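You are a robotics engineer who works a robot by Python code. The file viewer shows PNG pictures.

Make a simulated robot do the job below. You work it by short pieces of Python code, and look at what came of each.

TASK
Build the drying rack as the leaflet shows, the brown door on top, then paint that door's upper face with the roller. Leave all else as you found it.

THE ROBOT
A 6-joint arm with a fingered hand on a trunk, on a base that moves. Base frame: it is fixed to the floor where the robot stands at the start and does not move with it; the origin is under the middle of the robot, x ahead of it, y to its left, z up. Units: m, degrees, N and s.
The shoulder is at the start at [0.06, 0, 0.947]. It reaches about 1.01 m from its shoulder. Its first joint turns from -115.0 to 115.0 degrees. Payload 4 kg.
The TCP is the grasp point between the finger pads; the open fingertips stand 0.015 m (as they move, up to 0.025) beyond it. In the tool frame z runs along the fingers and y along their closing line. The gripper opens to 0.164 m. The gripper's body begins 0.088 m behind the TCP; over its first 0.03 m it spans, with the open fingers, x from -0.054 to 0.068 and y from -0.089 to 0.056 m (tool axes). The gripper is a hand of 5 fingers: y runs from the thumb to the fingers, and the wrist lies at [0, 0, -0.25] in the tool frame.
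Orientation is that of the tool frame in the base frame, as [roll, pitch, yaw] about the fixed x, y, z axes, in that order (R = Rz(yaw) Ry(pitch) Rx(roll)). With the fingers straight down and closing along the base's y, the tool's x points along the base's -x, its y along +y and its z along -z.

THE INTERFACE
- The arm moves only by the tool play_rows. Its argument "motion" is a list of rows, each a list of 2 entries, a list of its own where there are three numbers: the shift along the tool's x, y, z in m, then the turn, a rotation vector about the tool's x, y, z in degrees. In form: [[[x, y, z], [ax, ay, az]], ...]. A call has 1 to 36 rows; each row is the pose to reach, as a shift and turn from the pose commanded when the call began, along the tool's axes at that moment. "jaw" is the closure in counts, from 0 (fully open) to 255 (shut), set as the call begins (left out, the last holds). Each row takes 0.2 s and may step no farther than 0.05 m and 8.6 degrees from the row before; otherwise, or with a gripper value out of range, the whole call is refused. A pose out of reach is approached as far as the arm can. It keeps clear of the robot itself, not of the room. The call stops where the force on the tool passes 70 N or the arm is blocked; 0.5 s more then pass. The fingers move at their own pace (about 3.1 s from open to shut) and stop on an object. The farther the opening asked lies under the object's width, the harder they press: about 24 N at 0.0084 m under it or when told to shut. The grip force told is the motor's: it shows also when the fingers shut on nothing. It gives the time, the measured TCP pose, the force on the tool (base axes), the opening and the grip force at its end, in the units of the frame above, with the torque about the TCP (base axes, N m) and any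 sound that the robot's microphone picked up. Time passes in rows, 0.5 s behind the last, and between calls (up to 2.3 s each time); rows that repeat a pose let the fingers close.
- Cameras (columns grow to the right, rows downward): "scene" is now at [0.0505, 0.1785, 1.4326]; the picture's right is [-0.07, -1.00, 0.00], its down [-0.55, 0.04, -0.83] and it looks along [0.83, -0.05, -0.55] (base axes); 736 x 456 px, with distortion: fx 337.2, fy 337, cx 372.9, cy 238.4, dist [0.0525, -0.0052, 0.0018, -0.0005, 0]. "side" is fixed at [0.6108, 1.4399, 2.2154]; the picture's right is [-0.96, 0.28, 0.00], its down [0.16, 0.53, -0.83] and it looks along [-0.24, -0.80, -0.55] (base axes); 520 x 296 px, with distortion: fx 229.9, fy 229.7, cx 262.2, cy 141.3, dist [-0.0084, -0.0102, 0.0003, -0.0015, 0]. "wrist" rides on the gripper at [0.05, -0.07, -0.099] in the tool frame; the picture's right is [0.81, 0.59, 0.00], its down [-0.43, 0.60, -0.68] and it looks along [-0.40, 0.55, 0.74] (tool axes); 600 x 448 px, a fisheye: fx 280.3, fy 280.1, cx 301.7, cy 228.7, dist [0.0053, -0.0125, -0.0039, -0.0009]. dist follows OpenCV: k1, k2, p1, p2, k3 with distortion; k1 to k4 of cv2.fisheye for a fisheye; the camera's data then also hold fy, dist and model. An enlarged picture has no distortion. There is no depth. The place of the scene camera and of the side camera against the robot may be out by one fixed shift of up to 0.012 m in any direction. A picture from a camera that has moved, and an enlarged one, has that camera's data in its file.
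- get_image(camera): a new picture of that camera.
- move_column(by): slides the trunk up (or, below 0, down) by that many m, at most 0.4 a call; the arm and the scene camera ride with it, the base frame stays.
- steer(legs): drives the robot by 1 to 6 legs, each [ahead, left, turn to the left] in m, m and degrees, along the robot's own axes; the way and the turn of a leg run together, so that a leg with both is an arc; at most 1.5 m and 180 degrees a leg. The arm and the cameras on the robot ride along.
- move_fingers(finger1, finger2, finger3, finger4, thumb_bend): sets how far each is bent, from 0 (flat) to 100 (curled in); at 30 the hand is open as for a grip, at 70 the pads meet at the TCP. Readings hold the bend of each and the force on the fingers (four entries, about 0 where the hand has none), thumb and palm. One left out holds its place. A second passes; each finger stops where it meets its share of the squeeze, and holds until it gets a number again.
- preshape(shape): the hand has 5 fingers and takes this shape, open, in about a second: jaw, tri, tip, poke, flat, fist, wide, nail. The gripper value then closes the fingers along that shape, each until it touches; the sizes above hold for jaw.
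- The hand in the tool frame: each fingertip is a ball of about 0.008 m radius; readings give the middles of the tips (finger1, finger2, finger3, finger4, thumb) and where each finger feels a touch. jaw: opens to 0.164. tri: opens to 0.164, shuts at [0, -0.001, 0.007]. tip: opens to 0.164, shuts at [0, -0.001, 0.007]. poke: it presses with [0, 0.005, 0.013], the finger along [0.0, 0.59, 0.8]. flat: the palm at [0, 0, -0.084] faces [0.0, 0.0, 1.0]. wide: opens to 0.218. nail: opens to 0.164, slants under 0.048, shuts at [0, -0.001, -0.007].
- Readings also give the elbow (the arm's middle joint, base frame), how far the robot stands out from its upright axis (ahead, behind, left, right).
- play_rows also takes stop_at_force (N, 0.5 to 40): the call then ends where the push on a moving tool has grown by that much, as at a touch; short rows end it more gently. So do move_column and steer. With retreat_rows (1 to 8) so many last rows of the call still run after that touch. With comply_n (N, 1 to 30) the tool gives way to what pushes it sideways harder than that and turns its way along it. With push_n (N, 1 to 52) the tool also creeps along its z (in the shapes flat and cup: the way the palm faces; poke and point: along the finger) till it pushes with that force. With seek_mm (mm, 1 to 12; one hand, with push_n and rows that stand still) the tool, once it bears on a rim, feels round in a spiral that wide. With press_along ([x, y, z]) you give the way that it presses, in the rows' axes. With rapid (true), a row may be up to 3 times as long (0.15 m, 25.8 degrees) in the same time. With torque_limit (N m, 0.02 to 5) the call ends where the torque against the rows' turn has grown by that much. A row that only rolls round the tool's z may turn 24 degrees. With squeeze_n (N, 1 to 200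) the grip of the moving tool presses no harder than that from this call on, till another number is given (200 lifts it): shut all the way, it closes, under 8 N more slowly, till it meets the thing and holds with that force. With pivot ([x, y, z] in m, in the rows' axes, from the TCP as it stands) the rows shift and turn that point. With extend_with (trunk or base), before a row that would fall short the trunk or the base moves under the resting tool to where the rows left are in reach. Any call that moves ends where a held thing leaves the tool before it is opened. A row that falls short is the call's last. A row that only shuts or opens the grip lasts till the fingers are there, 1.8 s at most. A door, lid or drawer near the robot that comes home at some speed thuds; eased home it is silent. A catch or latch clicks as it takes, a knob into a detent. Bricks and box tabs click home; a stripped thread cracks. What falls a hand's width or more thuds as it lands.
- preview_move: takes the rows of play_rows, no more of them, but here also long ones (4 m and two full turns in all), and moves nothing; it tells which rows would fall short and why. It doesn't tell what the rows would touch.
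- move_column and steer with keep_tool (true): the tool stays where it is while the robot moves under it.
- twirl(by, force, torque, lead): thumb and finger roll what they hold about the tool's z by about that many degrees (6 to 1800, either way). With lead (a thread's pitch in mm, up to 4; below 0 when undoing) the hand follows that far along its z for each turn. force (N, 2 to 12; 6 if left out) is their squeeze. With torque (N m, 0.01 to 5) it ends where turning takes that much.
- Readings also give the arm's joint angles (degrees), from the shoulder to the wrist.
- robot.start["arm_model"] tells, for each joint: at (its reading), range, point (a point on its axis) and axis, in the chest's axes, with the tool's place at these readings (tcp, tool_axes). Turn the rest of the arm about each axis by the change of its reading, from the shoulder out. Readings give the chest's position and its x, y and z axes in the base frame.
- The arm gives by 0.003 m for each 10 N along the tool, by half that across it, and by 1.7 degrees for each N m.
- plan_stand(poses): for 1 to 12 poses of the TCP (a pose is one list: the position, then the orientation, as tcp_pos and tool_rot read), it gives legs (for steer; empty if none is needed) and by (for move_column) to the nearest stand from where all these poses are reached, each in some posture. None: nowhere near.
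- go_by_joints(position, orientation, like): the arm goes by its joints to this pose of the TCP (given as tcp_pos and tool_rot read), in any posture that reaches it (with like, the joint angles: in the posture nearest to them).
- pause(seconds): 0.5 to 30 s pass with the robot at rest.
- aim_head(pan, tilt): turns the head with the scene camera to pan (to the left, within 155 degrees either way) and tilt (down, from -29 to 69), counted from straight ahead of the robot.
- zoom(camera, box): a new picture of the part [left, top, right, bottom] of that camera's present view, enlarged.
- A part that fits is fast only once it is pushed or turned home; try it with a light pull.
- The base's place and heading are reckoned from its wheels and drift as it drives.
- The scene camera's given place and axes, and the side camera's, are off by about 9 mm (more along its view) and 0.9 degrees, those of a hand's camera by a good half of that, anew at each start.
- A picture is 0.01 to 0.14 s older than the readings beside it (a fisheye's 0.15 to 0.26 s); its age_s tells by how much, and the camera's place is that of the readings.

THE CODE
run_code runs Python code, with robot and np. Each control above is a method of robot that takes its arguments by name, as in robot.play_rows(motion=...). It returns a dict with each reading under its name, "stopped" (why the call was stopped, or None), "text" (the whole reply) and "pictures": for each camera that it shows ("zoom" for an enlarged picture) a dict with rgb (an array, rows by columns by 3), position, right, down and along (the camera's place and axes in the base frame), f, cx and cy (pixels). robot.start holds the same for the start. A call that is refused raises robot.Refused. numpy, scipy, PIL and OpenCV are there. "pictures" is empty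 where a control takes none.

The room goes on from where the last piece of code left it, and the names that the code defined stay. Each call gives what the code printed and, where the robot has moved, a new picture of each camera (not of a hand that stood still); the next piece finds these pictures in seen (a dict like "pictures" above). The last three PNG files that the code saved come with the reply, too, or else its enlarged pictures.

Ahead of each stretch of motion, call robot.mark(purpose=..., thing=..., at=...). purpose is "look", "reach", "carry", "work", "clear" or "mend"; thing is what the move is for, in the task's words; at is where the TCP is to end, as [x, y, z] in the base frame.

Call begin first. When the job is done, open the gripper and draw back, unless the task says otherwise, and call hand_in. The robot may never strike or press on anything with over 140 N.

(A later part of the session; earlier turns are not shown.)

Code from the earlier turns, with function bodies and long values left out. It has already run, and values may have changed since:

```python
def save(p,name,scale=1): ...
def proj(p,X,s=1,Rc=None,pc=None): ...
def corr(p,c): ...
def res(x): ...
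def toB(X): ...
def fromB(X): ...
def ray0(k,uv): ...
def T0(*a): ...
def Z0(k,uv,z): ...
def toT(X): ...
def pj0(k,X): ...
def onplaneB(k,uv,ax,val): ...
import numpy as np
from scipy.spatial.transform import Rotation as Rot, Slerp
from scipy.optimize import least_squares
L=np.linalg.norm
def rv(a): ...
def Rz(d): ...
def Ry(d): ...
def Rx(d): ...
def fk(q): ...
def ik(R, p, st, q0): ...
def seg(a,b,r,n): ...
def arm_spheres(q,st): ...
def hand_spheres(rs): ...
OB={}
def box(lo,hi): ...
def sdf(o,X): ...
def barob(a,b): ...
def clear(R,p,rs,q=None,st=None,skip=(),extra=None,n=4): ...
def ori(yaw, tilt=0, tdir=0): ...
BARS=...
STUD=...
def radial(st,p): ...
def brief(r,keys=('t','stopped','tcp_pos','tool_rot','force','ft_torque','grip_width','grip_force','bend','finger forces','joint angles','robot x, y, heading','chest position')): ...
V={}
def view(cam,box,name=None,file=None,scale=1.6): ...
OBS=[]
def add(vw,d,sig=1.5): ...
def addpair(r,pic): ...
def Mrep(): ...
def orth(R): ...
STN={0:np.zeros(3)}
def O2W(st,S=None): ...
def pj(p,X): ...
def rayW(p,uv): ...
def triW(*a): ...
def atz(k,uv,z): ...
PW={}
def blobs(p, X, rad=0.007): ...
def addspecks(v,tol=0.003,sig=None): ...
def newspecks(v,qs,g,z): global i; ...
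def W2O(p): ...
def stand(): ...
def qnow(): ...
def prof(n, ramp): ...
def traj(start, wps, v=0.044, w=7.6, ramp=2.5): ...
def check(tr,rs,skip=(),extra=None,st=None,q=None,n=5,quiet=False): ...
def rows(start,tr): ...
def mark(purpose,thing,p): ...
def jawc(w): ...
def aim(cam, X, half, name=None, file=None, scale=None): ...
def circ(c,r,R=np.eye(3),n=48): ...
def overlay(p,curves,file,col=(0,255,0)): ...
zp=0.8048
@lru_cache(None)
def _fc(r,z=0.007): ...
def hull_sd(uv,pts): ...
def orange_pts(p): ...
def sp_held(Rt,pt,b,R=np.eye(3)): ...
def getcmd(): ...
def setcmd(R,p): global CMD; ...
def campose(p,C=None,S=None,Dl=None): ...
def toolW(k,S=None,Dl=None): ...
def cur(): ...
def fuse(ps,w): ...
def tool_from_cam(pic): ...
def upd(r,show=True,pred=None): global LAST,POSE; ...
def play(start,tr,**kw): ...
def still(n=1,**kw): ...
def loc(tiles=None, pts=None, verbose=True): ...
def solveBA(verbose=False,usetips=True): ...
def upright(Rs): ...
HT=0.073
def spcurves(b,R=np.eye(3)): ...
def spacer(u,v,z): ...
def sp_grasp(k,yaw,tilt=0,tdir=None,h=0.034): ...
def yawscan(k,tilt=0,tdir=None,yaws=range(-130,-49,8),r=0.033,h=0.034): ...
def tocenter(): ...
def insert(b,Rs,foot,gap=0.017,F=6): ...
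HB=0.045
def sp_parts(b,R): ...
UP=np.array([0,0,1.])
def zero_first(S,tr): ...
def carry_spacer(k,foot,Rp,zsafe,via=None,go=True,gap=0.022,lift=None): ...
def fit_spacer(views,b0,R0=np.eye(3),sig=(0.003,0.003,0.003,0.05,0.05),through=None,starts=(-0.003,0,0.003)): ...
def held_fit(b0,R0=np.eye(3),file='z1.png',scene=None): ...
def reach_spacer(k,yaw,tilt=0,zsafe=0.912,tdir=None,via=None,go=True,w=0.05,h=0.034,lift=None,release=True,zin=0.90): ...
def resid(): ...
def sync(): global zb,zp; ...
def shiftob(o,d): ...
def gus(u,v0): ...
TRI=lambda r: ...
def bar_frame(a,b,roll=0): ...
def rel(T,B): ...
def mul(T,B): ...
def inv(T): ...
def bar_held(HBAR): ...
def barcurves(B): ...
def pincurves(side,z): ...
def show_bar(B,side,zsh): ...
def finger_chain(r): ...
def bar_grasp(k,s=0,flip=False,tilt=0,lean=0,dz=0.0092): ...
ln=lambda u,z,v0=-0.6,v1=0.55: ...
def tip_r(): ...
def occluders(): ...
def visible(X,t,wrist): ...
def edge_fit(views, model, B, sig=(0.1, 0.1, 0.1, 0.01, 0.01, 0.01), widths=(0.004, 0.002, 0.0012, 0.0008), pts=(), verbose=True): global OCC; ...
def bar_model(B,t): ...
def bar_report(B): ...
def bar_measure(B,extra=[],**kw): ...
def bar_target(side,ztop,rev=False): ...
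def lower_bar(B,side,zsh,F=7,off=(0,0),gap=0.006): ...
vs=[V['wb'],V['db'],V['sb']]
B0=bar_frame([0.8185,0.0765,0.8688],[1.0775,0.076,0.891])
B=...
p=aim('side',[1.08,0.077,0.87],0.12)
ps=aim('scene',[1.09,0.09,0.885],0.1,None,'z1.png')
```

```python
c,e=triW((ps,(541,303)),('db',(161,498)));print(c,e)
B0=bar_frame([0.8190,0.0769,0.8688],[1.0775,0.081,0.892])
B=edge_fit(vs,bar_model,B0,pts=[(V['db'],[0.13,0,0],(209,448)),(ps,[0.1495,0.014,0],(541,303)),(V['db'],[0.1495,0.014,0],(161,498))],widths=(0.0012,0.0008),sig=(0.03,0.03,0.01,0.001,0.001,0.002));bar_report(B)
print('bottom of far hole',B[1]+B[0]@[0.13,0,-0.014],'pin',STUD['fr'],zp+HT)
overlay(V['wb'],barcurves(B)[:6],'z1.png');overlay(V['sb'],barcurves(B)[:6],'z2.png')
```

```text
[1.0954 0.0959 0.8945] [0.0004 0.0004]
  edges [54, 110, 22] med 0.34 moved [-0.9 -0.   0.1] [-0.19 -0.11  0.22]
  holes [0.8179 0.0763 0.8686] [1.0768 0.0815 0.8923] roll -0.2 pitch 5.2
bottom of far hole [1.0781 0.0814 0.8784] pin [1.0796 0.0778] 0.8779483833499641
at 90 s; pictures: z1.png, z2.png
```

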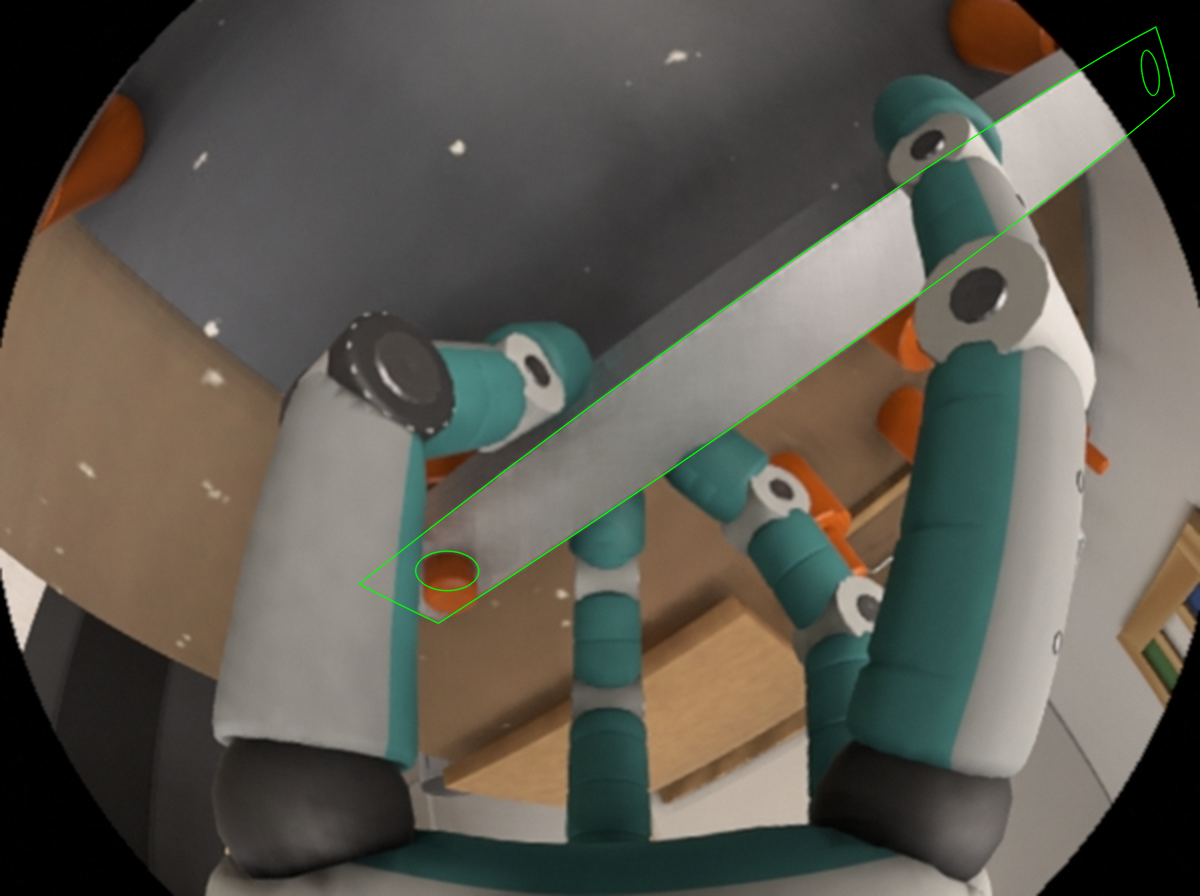

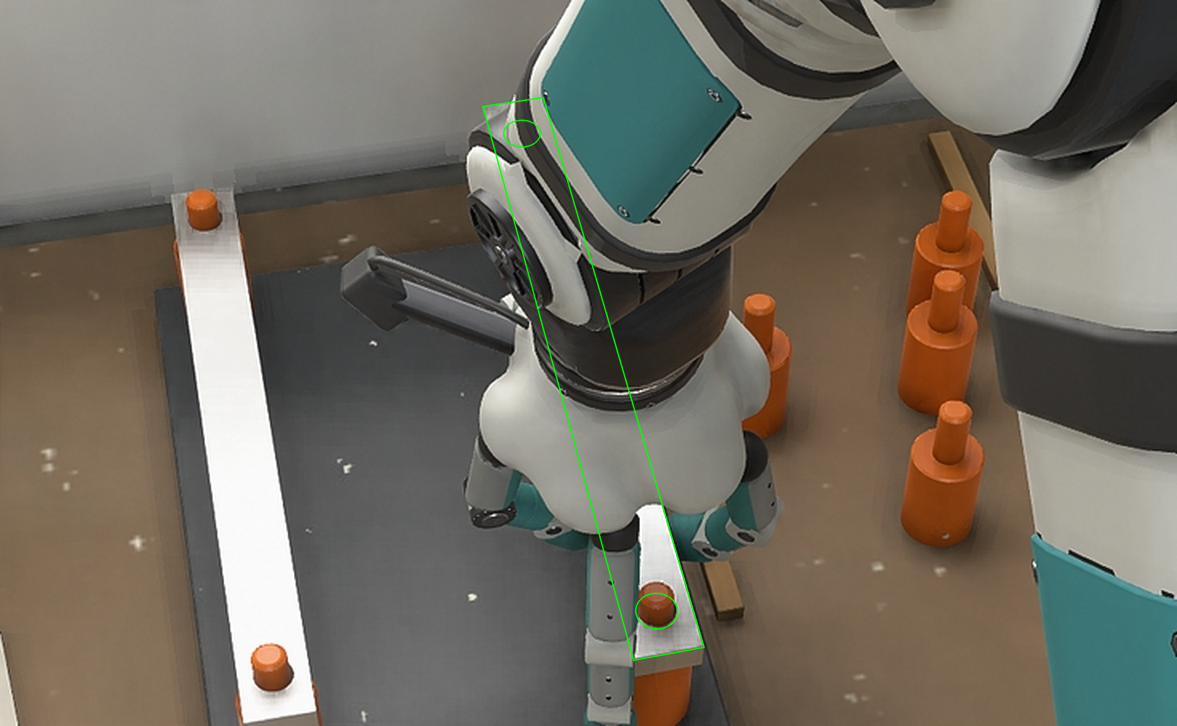

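```python
S=cur();H=rel(S,B);nh=B[1]-B[0][:,0]*0.13
def about(T,D,c,d=(0,0,0)): return D@T[0],c+D@(T[1]-c)+np.array(d)
tr=[about(S,Rz(-0.5),nh,[0.0005,0.0002,0.0005]),about(S,Rz(-1.0),nh,[0.001,0.0003,0.001])]+[about(S,Rz(-1.0)@Ry(a),nh,[0.0013,0.0003,0.001]) for a in [0.5,1.2,2.2,3.3,4.4,5.2]]
mark('mend','bar',tr[-1][1])
r=play(S,tr,stop_at_force=7);loc();B2=mul(cur(),H);B2=bar_measure(B2,pincurves('r',zp+HT),sig=(0.03,0.1,0.02,0.002,0.002,0.01))
```

```text
t 91.7 stop None p [0.8724 0.0738 0.8683] F [-0.1  0.3 -1.5] M [ 0.01  0.02 -0.03] w 0.0306 gf 24.4 bend [27.0, 64.0, 64.0, 27.0, 62.0] ff [0.0, 12.9, 13.4, 0.1, 26.2, 0.0] q [ -5.3  31.3 111.2 -14.7  28.  107.7] chest z 1.1308
   read-pred [-1.2 -0.7  1.8] [-0.01  0.13  0.13]
   >> ['touch: [-, [0.0132, 0.0114, 0.0055], [-0.0129, 0.0103, 0.0058], -, [0.0012, -0.0171, 0.0055]]']
   off target [ 0.2 -0.2  0.4]
   loc 9 specks rms 1.67 delta [-1.5  0.2  0.5] [ 0.08 -0.48  0.02] sd [0.2 0.2 0.3] p [0.8709 0.074  0.8689]
  edges [53, 108, 24] med 0.31 moved [ 0.2 -0.7 -3.2] [-0.19  2.11 -0.19]
  holes [0.8194 0.0764 0.8716] [1.0793 0.0764 0.8637] roll -0.2 pitch -1.7
at 92 s; pictures: scene, wrist, side, z1.png, z2.png, z3.png
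```

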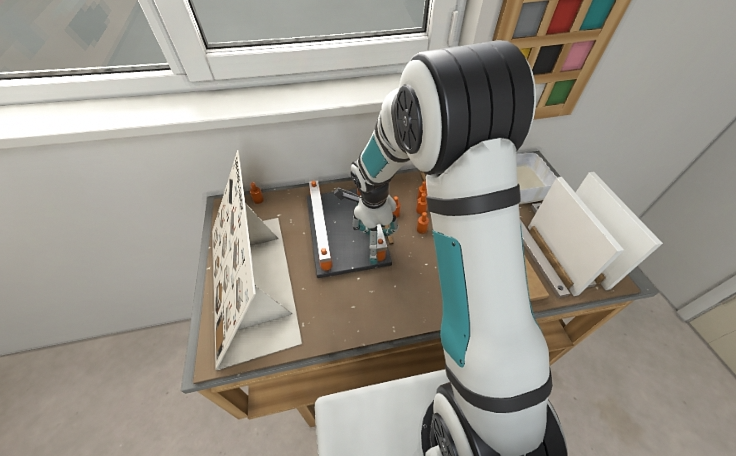

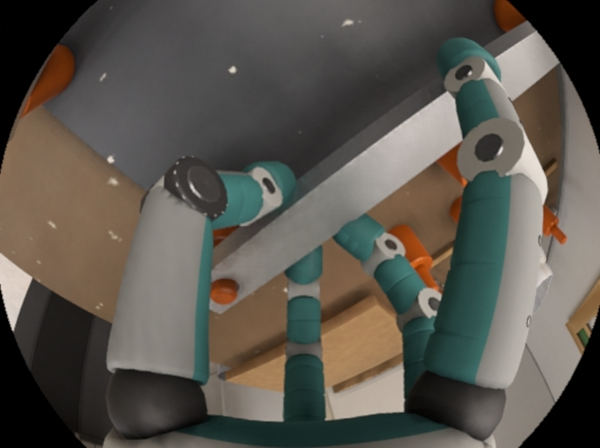

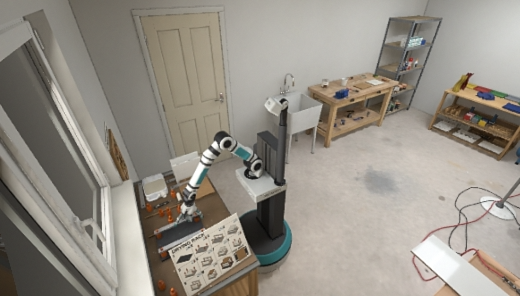

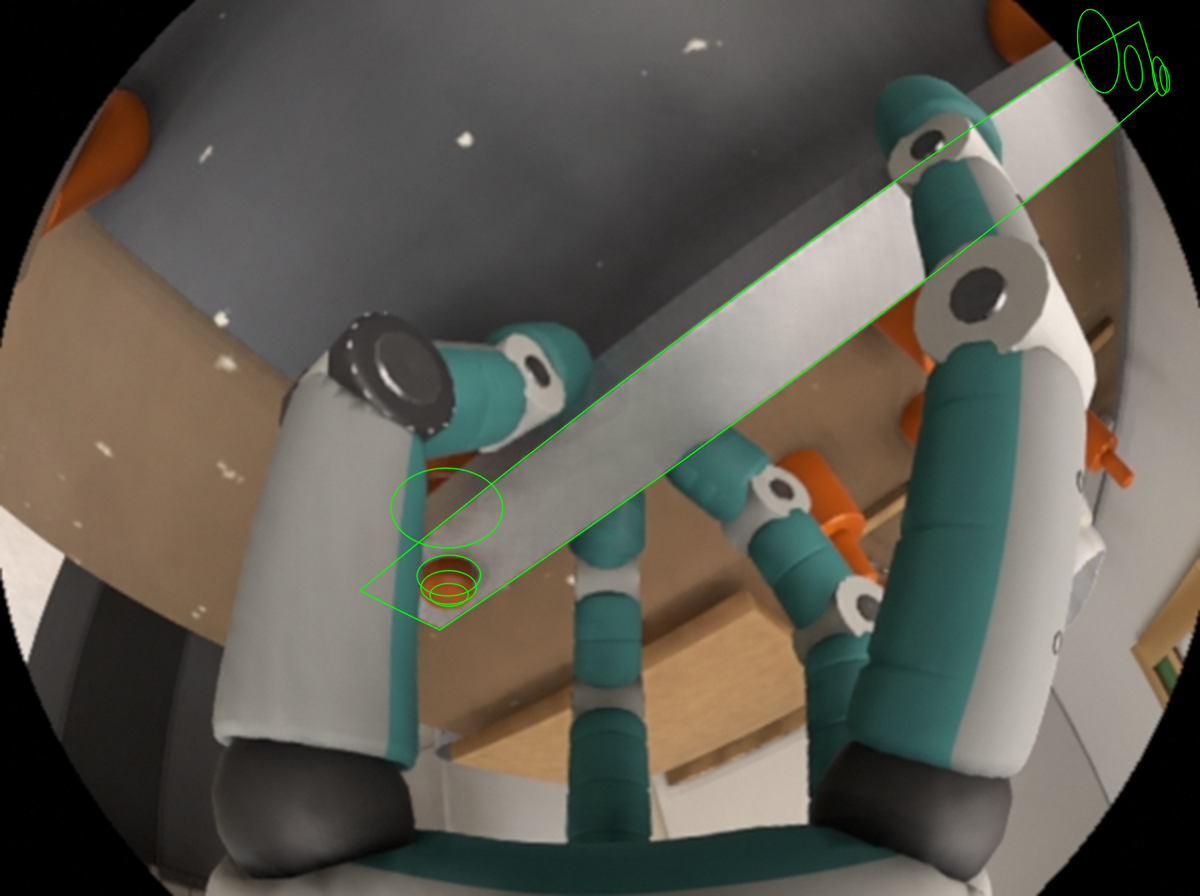

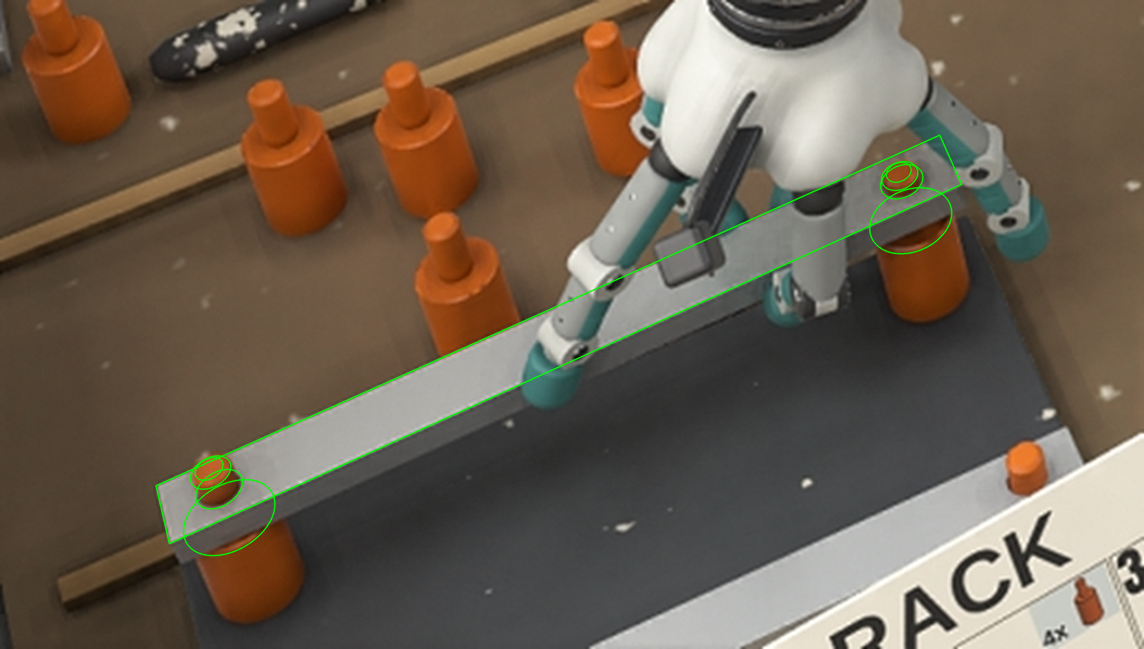

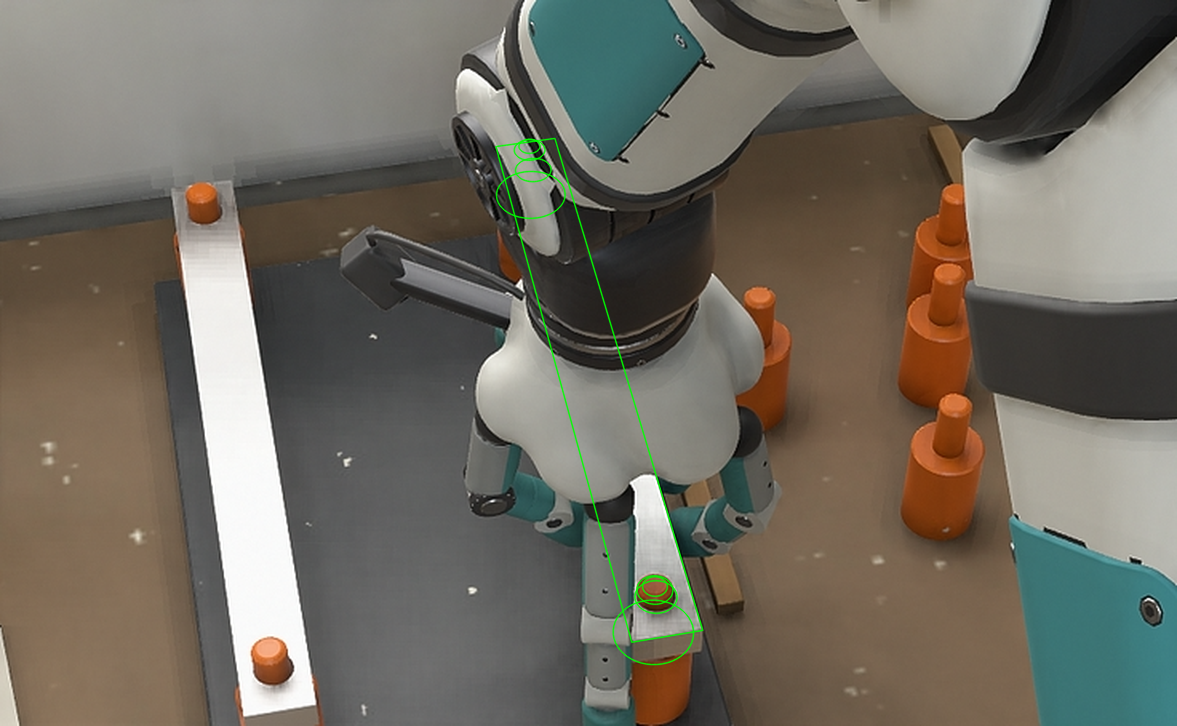

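```python
S=cur();fh=B2[1]+B2[0][:,0]*0.13
tr=[about(S,Ry(-a),fh) for a in [0.6,1.2,1.7,2.1,2.5]]
mark('carry','bar',tr[-1][1])
r=play(S,tr,stop_at_force=5);loc();B2=bar_measure(bar_target('r',zp+HB+0.014),pincurves('r',zp+HT))
OB['br1']=barob(np.r_[STUD['nr'],zp+HB+0.014],np.r_[STUD['fr'],zp+HB+0.014])
FLAT=np.array([[0,-1,0],[0,0,-1],[1,0,0.]]).T
st=stand()
for cz in [1.13,1.08,1.03,0.98,0.9]:
  for pitch in [0,8,12]:
    R=Ry(pitch)@FLAT;p=np.array([0.91,0.152,0.87]);o=[]
    for q0 in [[-16,40,120,-150,60,0],[-16,40,120,150,60,0],[-16,40,120,15,-60,165],[-16,40,120,15,-60,-165]]:
        q,e=ik(R,p,st[:3]+(cz,),np.array(q0,float))
        if e<3: o.append((q.round(0).tolist(),round(e,1)))
    print(cz,pitch,o)
```

```text
t 93.3 stop stopped in row 5: the force on the tool changed by as much as was asked; the commanded pose now lies on the row's line, as far along as the tool got p [0.8725 0.0736 0.8638] F [-1.9  0.5  1. ] M [-0.01  0.02  0.1 ] w 0.0312 gf 23.9 bend [27.0, 64.0, 64.0, 27.0, 62.0] ff [0.0, 12.7, 14.2, 0.0, 27.6, 0.0] q [ -5.4  31.5 112.5 -17.3  24.8 110.4] chest z 1.1308
   >> ['touch: [-, [0.0128, 0.0111, 0.0048], [-0.0125, 0.0111, 0.005], -, [-0.0004, -0.016, 0.0055]]', "stopped in row 5: the force on the tool changed by as much as was asked; the commanded pose now lies on the row's line, as far along as the tool got"]
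   off target [ 1.7 -0.4  4. ]
   loc 9 specks rms 1.67 delta [-0.9  0.  -0.8] [ 0.02 -0.05  0.02] sd [0.1 0.2 0.3] p [0.8716 0.0736 0.863 ]
  edges [53, 102, 27] med 0.41 moved [ 0.5 -1.5 -0.4] [-0.57  0.52 -0.38]
  holes [0.8201 0.0762 0.8647] [1.0801 0.0755 0.8623] roll -0.6 pitch -0.5
1.13 0 []
1.13 8 [([-16.0, 53.0, 127.0, -164.0, 81.0, -0.0], np.float64(2.5))]
1.13 12 [([-16.0, 50.0, 128.0, -164.0, 77.0, -0.0], np.float64(0.0))]
1.08 0 []
1.08 8 [([-16.0, 44.0, 131.0, -163.0, 78.0, -1.0], np.float64(0.0))]
1.08 12 [([-16.0, 41.0, 132.0, -163.0, 72.0, -2.0], np.float64(0.0))]
1.03 0 []
1.03 8 [([-16.0, 35.0, 135.0, -163.0, 72.0, -3.0], np.float64(0.0))]
1.03 12 [([-16.0, 32.0, 135.0, -163.0, 66.0, -4.0], np.float64(0.0))]
0.98 0 [([-17.0, 32.0, 136.0, -163.0, 79.0, -3.0], np.float64(0.0))]
0.98 8 [([-16.0, 26.0, 137.0, -162.0, 66.0, -5.0], np.float64(0.0))]
0.98 12 [([-16.0, 23.0, 137.0, -162.0, 59.0, -6.0], np.float64(0.0))]
0.9 0 [([-17.0, 18.0, 139.0, -162.0, 67.0, -7.0], np.float64(0.0)), ([-17.0, 18.0, 139.0, 19.0, -67.0, 172.0], np.float64(2.2))]
0.9 8 [([-16.0, 12.0, 139.0, -160.0, 54.0, -10.0], np.float64(0.0)), ([-16.0, 12.0, 139.0, 20.0, -54.0, 170.0], np.float64(0.0))]
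0.9 12 [([-16.0, 10.0, 138.0, -158.0, 47.0, -12.0], np.float64(0.0)), ([-16.0, 10.0, 138.0, 22.0, -47.0, 168.0], np.float64(0.0))]
at 93 s; pictures: scene, wrist, side, z1.png, z2.png, z3.png
```

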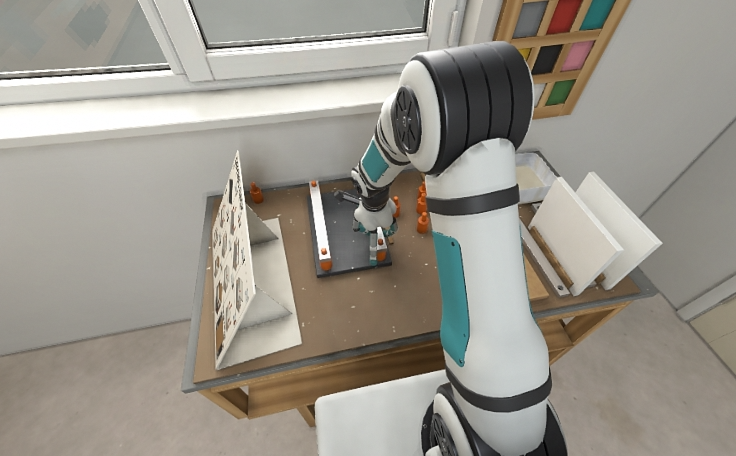

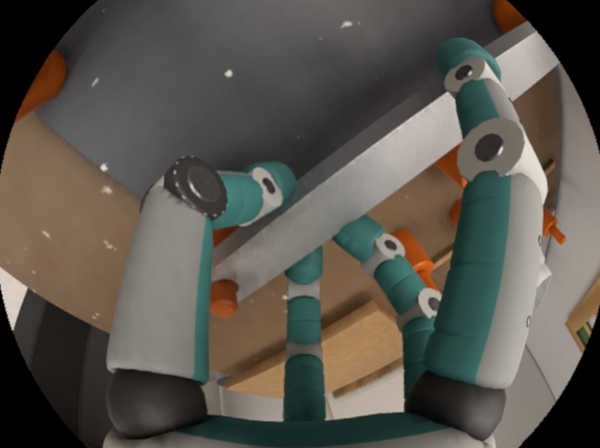

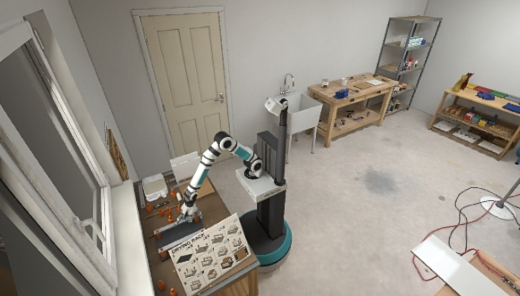

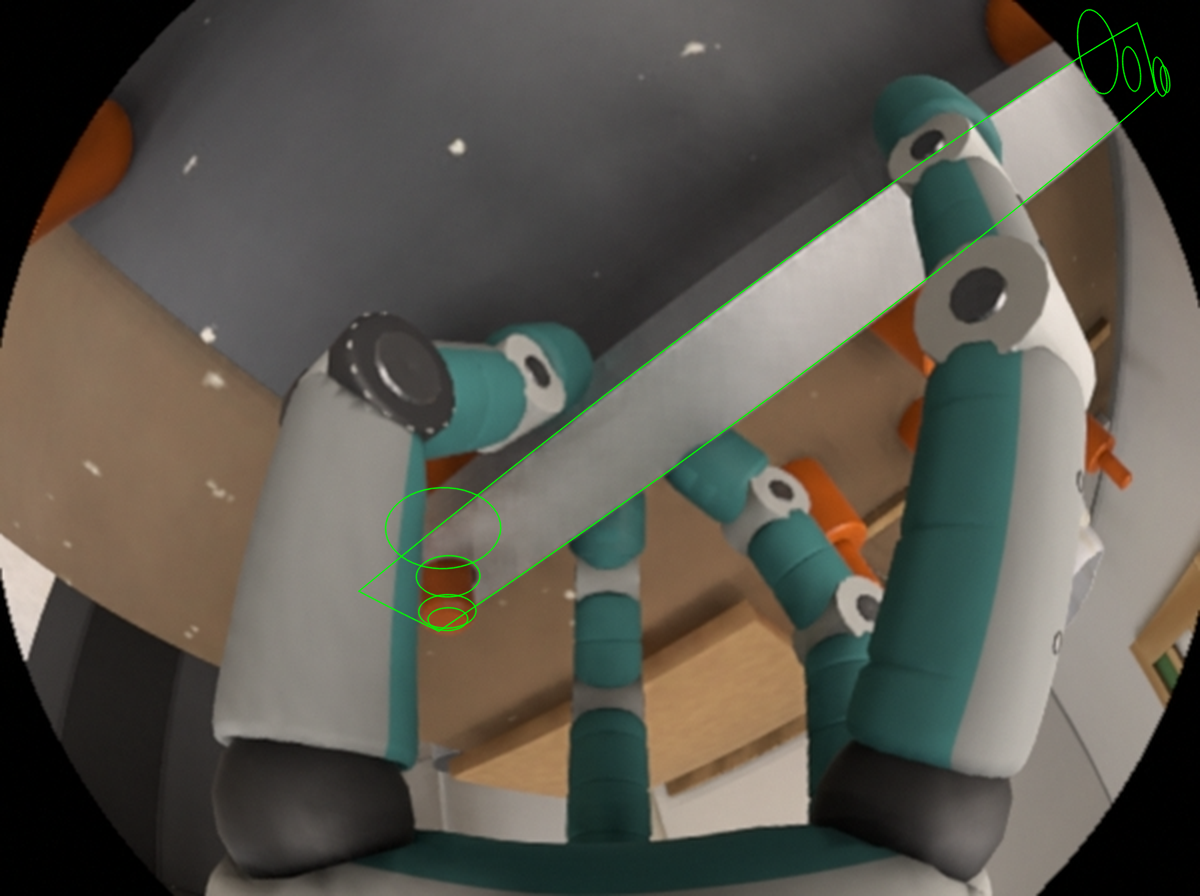

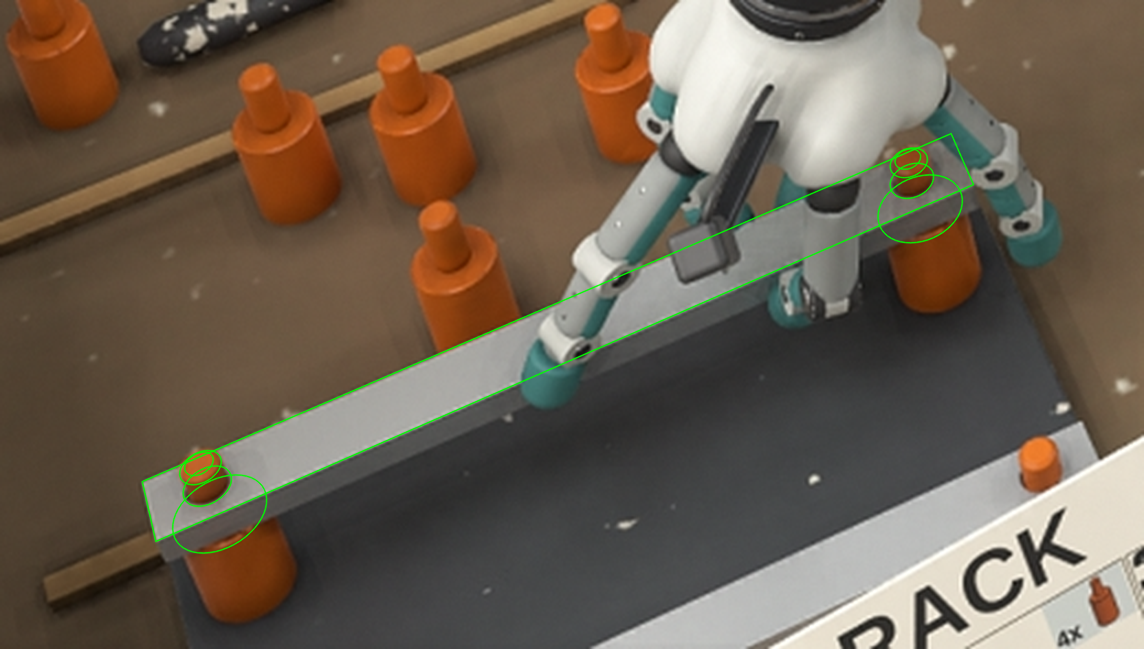

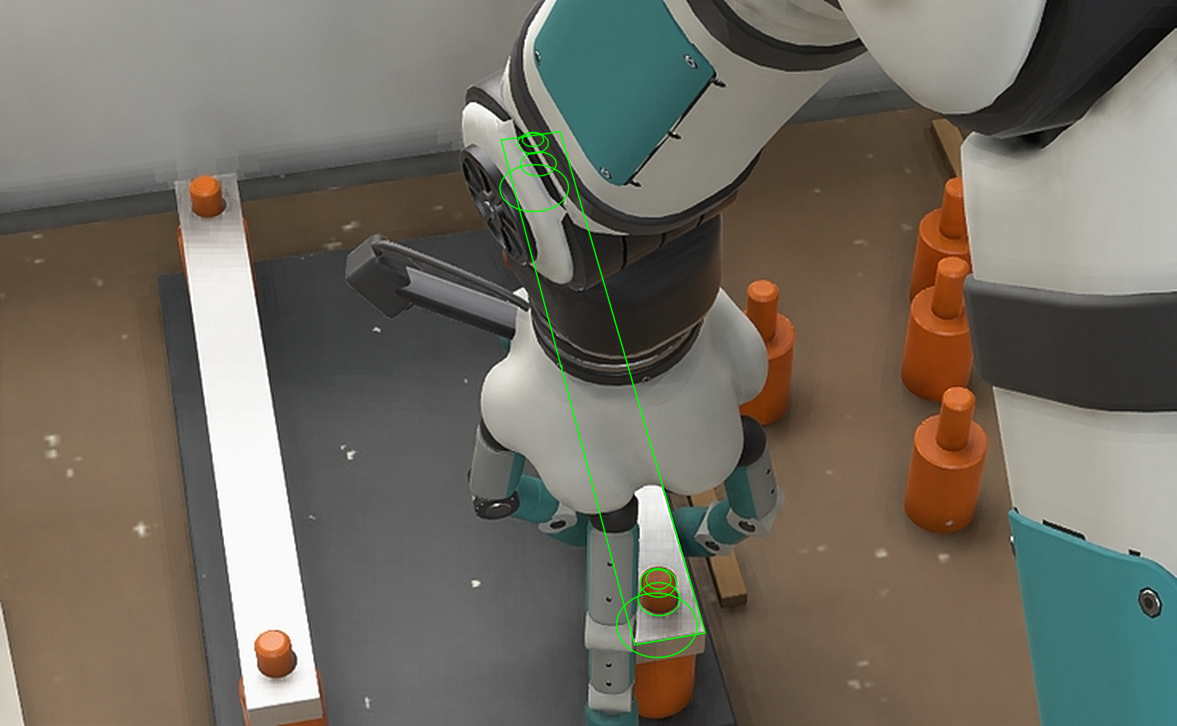

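```python
DW,DH,DT=0.2388,0.1992,0.015
def door_held(H): return np.array([np.r_[H[0]@[x,y,0]+H[1],0.0078] for x in np.linspace(-0.112,0.112,15) for y in np.linspace(-0.092,0.092,13) if abs(x)>0.11 or abs(y)>0.09 or (abs(x)<1e-6 or abs(y)<1e-6)])
# door frame: x along its long side, y along its short side (away from the hand), z its normal
HD=(np.array([[1,0,0],[0,0,1],[0,-1,0.]]).T,np.array([0,-0.0015,DH/2-0.06]))
print(np.linalg.det(HD[0]))
for vb,cz in [(-0.10,1.13),(-0.10,1.07)]:
    st=(0.2745,vb,0,cz);print('====',st)
    Rg=ori(0);pg=np.array([0.7285,-0.397,0.926]);q,e=ik(Rg,pg,st,np.array([40,50,70,0,60,-130.]));print(q.round(0),e)
    Rp=Ry(8)@FLAT;pp=np.array([0.91,0.152,0.87])
    S=(Rg,pg)
    tr=traj(S,[(None,pg+UP*0.05,0.01,0.02),(Rg@Rx(0),pg+[0,0.03,0.11],0.03),(Rp,pp+[-0.03,0,0.11],0.04),(Rp,pp+UP*0.03,0)])
    e,bb,q=check(tr,[0.093,0.017,0.017,0.093,0.017],skip=('d1','hold1'),extra=door_held(HD),st=st,q=q)
    tr=traj(tr[-1],[(Rp,pp),(Ry(10)@FLAT,pp-[0.085,0,0]),(Ry(10)@FLAT,pp-[0.085,0,-0.05])])
    e,bb,q=check(tr,[0.118,0.022,0.022,0.118,0.022],st=st,q=q)
```

```text
1.0
==== (0.2745, -0.1, 0, 1.13)
[  37.   24.  111.   -0.   45. -127.] 2.5937217019956663e-10
26 rows; ik err 0.0 qmin [ -39.   -3.  110. -141.   22. -127.] qmax [ 37.  51. 142.  -0.  73.  -7.] dq 22.0 
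   [(0.0036, 'bench', 'held', 0), (0.0108, 'b4', 'held', 0), (0.0114, 'bl1', 'held', 25), (0.0114, 'br1', 'held', 25), (0.0231, 'nl1', 'body', 25)]
11 rows; ik err 0.0 qmin [ -46.   43.  116. -141.   74.   -7.] qmax [ -38.   56.  131. -133.   79.   -1.] dq 4.0 
   [(0.0076, 'bl1', 'body', 2), (0.008, 'br1', 'body', 2), (0.012, 'nl1', 'f4', 4), (0.0121, 'nr1', 'f1', 4), (0.0175, 'plate', 'f2', 2)]
==== (0.2745, -0.1, 0, 1.07)
[  37.   19.  109.   -0.   52. -127.] 1.561364975425726e-12
26 rows; ik err 0.0 qmin [ -39.   -9.  106. -140.   27. -127.] qmax [ 37.  41. 140.  -0.  69. -11.] dq 18.0 
   [(0.0036, 'bench', 'held', 0), (0.0108, 'b4', 'held', 0), (0.0114, 'bl1', 'held', 25), (0.0114, 'br1', 'held', 25), (0.0231, 'nl1', 'body', 25)]
11 rows; ik err 0.0 qmin [ -46.   32.  120. -140.   70.  -10.] qmax [ -37.   46.  135. -132.   75.   -5.] dq 4.0 
   [(0.0076, 'bl1', 'body', 2), (0.008, 'br1', 'body', 2), (0.012, 'nl1', 'f4', 4), (0.0121, 'nr1', 'f1', 4), (0.0175, 'plate', 'f2', 2)]
at 93 s; pictures: none, as the robot has not moved
```

```python
S=cur();st=stand();dv=-0.10-st[1];print(st,dv)
pg=np.array([0.7285,-0.397,0.926]);top=np.array([0.7285,-0.397-dv,1.035])
tr=[S]+traj(S,[(None,S[1]+[-0.008,0.005,0.06],0.02),(ori(-90),[0.80,-0.08,0.99],0.2),(ori(0),top)])
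e,bb,_=check(tr[2:],TRI(0.03))
if e<0.5 and bb[0][0]>0.005:
    mark('reach','white door',pg)
    r=play(S,tr,jaw=jawc(0.044))
    d=Rz(-st[2])@[0.272-st[0],dv,0]
    r=robot.steer(legs=[[float(d[0]),float(d[1]),0]]);STAND=2;STN[2]=STN[1].copy();upd(r);print(r['robot x, y, heading'],stand())
    aim('scene',[0.95,0.15,0.82],0.33,'s_a','z1.png');aim('scene',[0.75,-0.42,0.92],0.3,'s_b','z2.png');view('wrist',None,'w_a','z3.png',2)
```

```text
(np.float64(0.2733733707934929), np.float64(0.055666240429324075), np.float64(-0.10027946740011519), np.float64(1.1307999999999998)) -0.1556662404293241
45 rows; ik err 0.0 qmin [  -6.   15.  106.  -17.   26. -127.] qmax [ 37.  30. 116.   2.  59. 110.] dq 10.0 
   [(0.0037, 'br1', 't5', 0), (0.0241, 'nr1', 't3', 0), (0.0493, 'plate', 't5', 0), (0.0593, 'bench', 't4', 0), (0.0653, 'stick1', 't3', 0)]
at 93 s; pictures: none, as the robot has not moved
```

```python
def traj(start,wps,v=0.046,w=8.1,ramp=2.2):
    R,p=start;segs=[];t0=0
    for wp in wps:
        R2=R if wp[0] is None else wp[0];p2=np.array(wp[1],float);b=wp[2] if len(wp)>2 else 0;vv=wp[3] if len(wp)>3 else v
        dp=p2-p;dr=Rot.from_matrix(R2@R.T).as_rotvec();n=max(L(dp)/vv,np.degrees(L(dr))/w,0.3)
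        t,s=prof(n,ramp);segs.append((t0+t,s,dp,dr))
        d=max(L(dp),np.degrees(L(dr))/w*vv,1e-6);t0+=max(np.interp(max(0.5,1-b/d),s,t),t[-1]-ramp);R,p=R2,p2
    T=max(s[0][-1] for s in segs)
    for k in np.arange(1,2,0.03):
        N=int(np.ceil(T*k));out=[]
        for tt in np.linspace(0,T,N+1):
            R,p=start
            for t,s,dp,dr in segs: a=np.interp(tt,t,s);R=rv(dr*a)@R;p=p+dp*a
            out.append((R,p))
        if all(L(b[1]-a[1])<0.049 and np.degrees(Rot.from_matrix(b[0]@a[0].T).magnitude())<8.45 for a,b in zip(out,out[1:])): return out[1:]
tr=[S]+traj(S,[(None,S[1]+[-0.008,0.005,0.06],0.02),(ori(-90),[0.80,-0.08,0.99],0.2),(ori(0),top)])
e,bb,_=check(tr[2:],TRI(0.03))
if e<0.5 and bb[0][0]>0.003:
    mark('reach','white door',pg)
    r=play(S,tr,jaw=jawc(0.044))
    d=Rz(-st[2])@[0.272-st[0],dv,0]
    r=robot.steer(legs=[[float(d[0]),float(d[1]),0]]);STAND=2;STN[2]=STN[1].copy();upd(r);print(r['robot x, y, heading'],stand())
    aim('scene',[0.95,0.15,0.82],0.33,'s_a','z1.png');aim('scene',[0.75,-0.42,0.92],0.3,'s_b','z2.png');view('wrist',None,'w_a','z3.png',2)
```

```text
26 rows; ik err 0.0 qmin [  -6.   15.  106.  -15.   29. -127.] qmax [ 37.  27. 116.   2.  59. 108.] dq 13.0 
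   [(0.0221, 'br1', 't5', 0), (0.0279, 'nr1', 't3', 0), (0.0775, 'plate', 't5', 0), (0.0875, 'bench', 't4', 0), (0.0878, 'bl1', 'f5', 0)]
t 100.7 stop None p [ 0.7255 -0.2411  1.0347] F [ 0.8 -0.   0.1] M [-0.   -0.01  0.  ] w 0.043 gf 0.1 bend [0.0, 59.0, 59.0, 0.0, 60.0] ff [0.1, 0.0, 0.0, 0.0, 0.1, 0.0] q [  36.9   14.5  106.7    0.3   59.  -127.1] chest z 1.1303
   off target [-3.   0.2 -0.3]
t 102.5 stop None p [ 0.7237 -0.3966  1.0357] F [-0.2 -0.6  0.2] M [ 0.02 -0.01  0.03] w 0.043 gf 0.1 bend [0.0, 59.0, 59.0, 0.0, 60.0] ff [0.0, 0.0, 0.1, 0.0, 0.0, 0.0] q [  36.8   14.4  106.7    0.1   59.  -126.8] chest z 1.1304
[0.2847, -0.0339, 14.7] (np.float64(0.2709608052600356), np.float64(-0.10276569930363119), np.float64(-0.11835544470381512), np.float64(1.1303999999999998))
at 103 s; pictures: scene, wrist, side, z1.png, z2.png, z3.png
```

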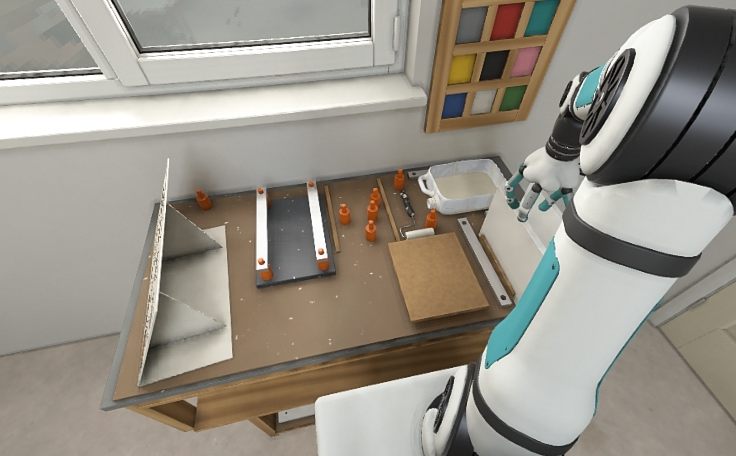

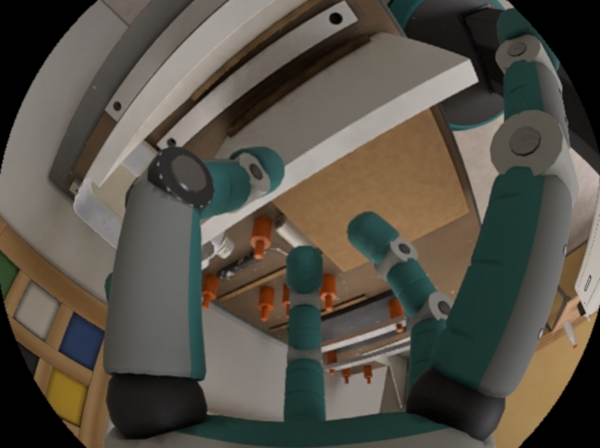

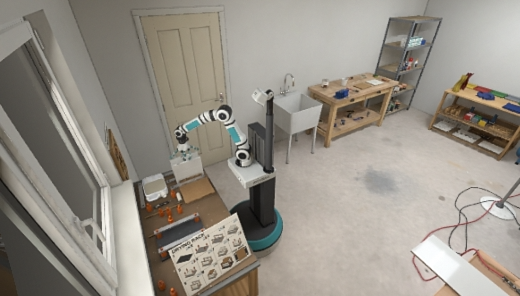

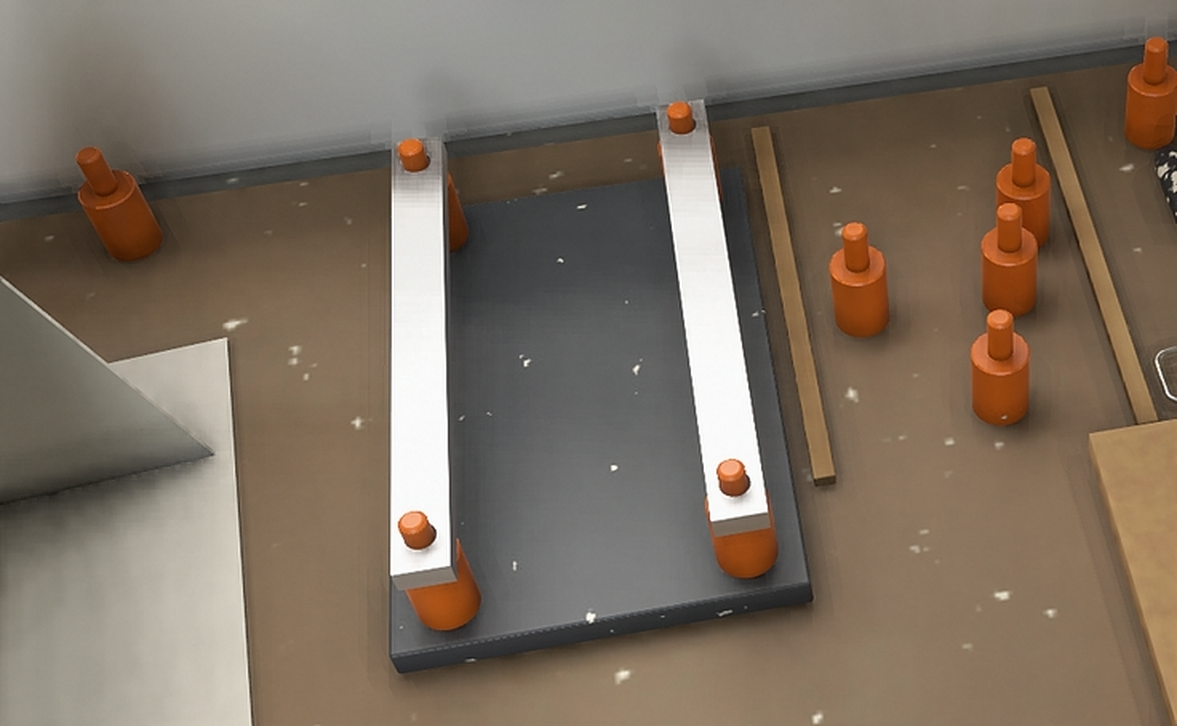

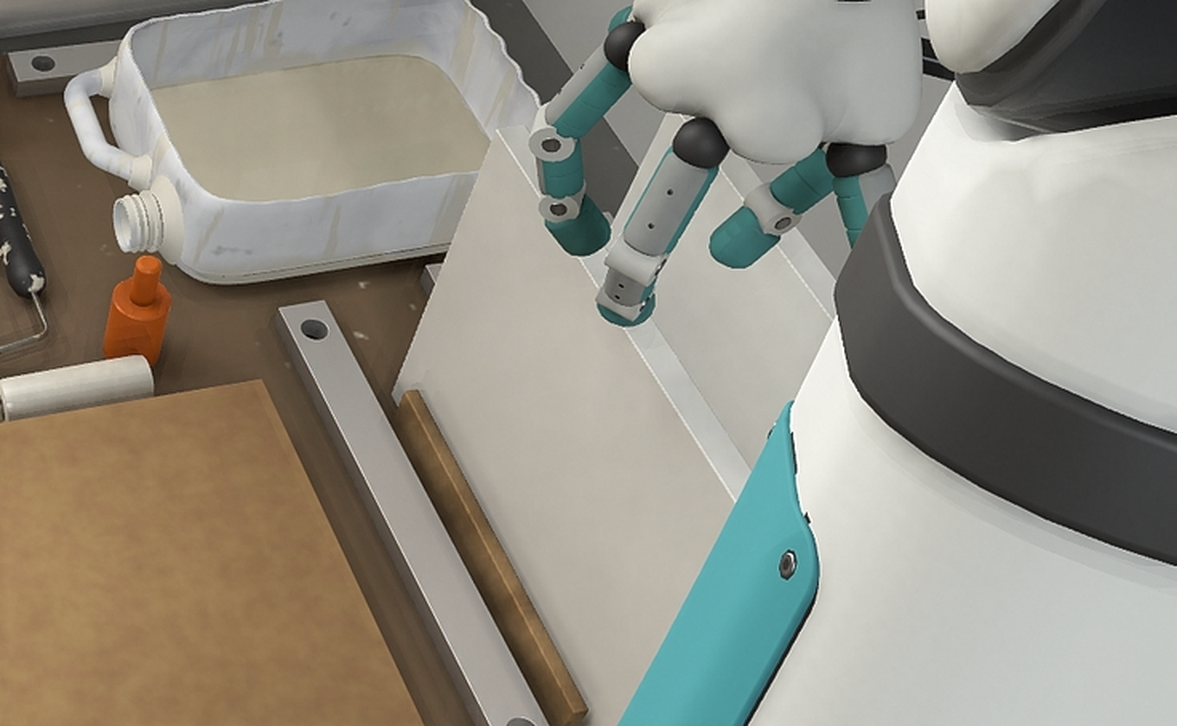

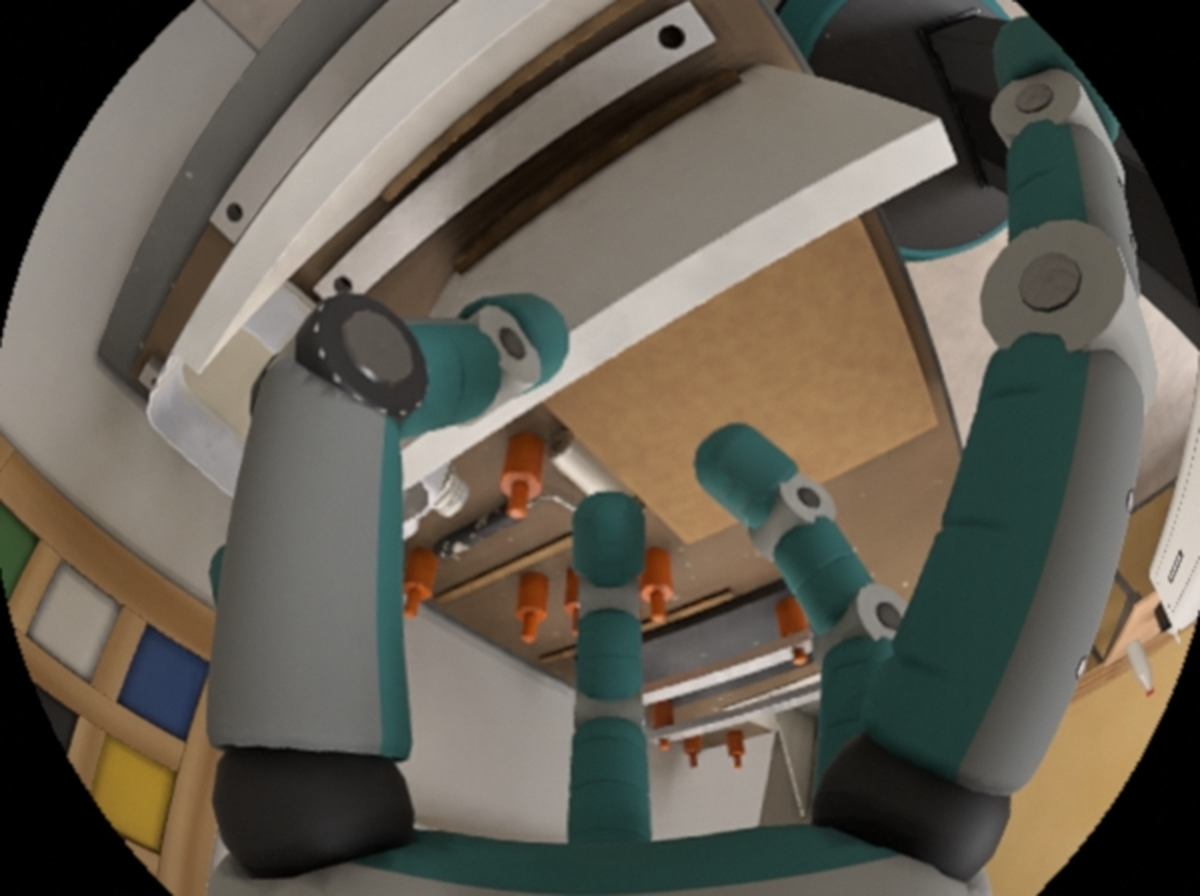

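```python
def relocate(vs):
    for tol in [0.01,0.003,0.0015]:
        for v in vs: addspecks(v,tol)
        ob=[o for o in OBS if o[0] in vs]
        def f(x):
            S=dict(STN);S[STAND]=x;return np.concatenate([(proj(V[o[0]],PW[o[1]],V[o[0]]['scale'],*campose(V[o[0]],S=S))-o[2])/o[3] for o in ob])
        s=least_squares(f,STN[STAND],loss='soft_l1',x_scale=0.001);STN[STAND]=s.x
    print('stand',STAND,len(ob),'rms',np.sqrt((s.fun**2).mean()).round(2),(s.x[:2]*1000).round(1),np.degrees(s.x[2]).round(2),np.round(stand(),4))
aim('scene',[0.72,0.05,0.79],0.3,'s_c')
relocate(['s_a','s_b','s_c'])
def doorcurves(D):
    R,c=D;a,b,t=DW/2,DH/2,DT/2;f=lambda p,q:np.linspace(p,q,14)@R.T+c;o=[]
    for z in(-t,t): o+=[f([-a,-b,z],[a,-b,z]),f([-a,b,z],[a,b,z]),f([-a,-b,z],[-a,b,z]),f([a,-b,z],[a,b,z])]
    return o+[f([x,y,-t],[x,y,t]) for x in(-a,a) for y in(-b,b)]
def standing(k):
    a,b=PW[k+'_nl'],PW[k+'_fl'];x=(a-b)*[1,1,0];x/=L(x);R=np.array([x,-UP,np.cross(x,-UP)]).T;return R,(a+b)/2+R[:,1]*DH/2+R[:,2]*DT/2
D1=standing('d1');D2=standing('d2');print(D1,D2)
print(cur())
cv=doorcurves(D1)+doorcurves(D2)+sum([barcurves(bar_frame(*BARS[k]))[:6] for k in ['b4','b5','b6']],[])
overlay(V['w_a'],cv,'z1.png');overlay(V['s_b'],cv,'z2.png')
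view('wrist',[100,0,380,200],'w_b','z3.png',1.8)
```

```text
stand 2 37 rms 0.26 [4. 1.] 0.24 [ 0.2721 -0.1033 -0.092   1.1304]
(array([[-1.    , -0.    ,  0.0054],
       [-0.0054, -0.    , -1.    ],
       [-0.    , -1.    ,  0.    ]]), array([ 0.729 , -0.4008,  0.8864])) (array([[-1.    , -0.    ,  0.0052],
       [-0.0052, -0.    , -1.    ],
       [-0.    , -1.    ,  0.    ]]), array([ 0.7293, -0.4911,  0.8864]))
(array([[-1.    ,  0.0017, -0.0013],
       [ 0.0017,  1.    ,  0.0028],
       [ 0.0013,  0.0027, -1.    ]]), array([ 0.725 , -0.3969,  1.0357]))
at 103 s; pictures: z1.png, z2.png, z3.png
```

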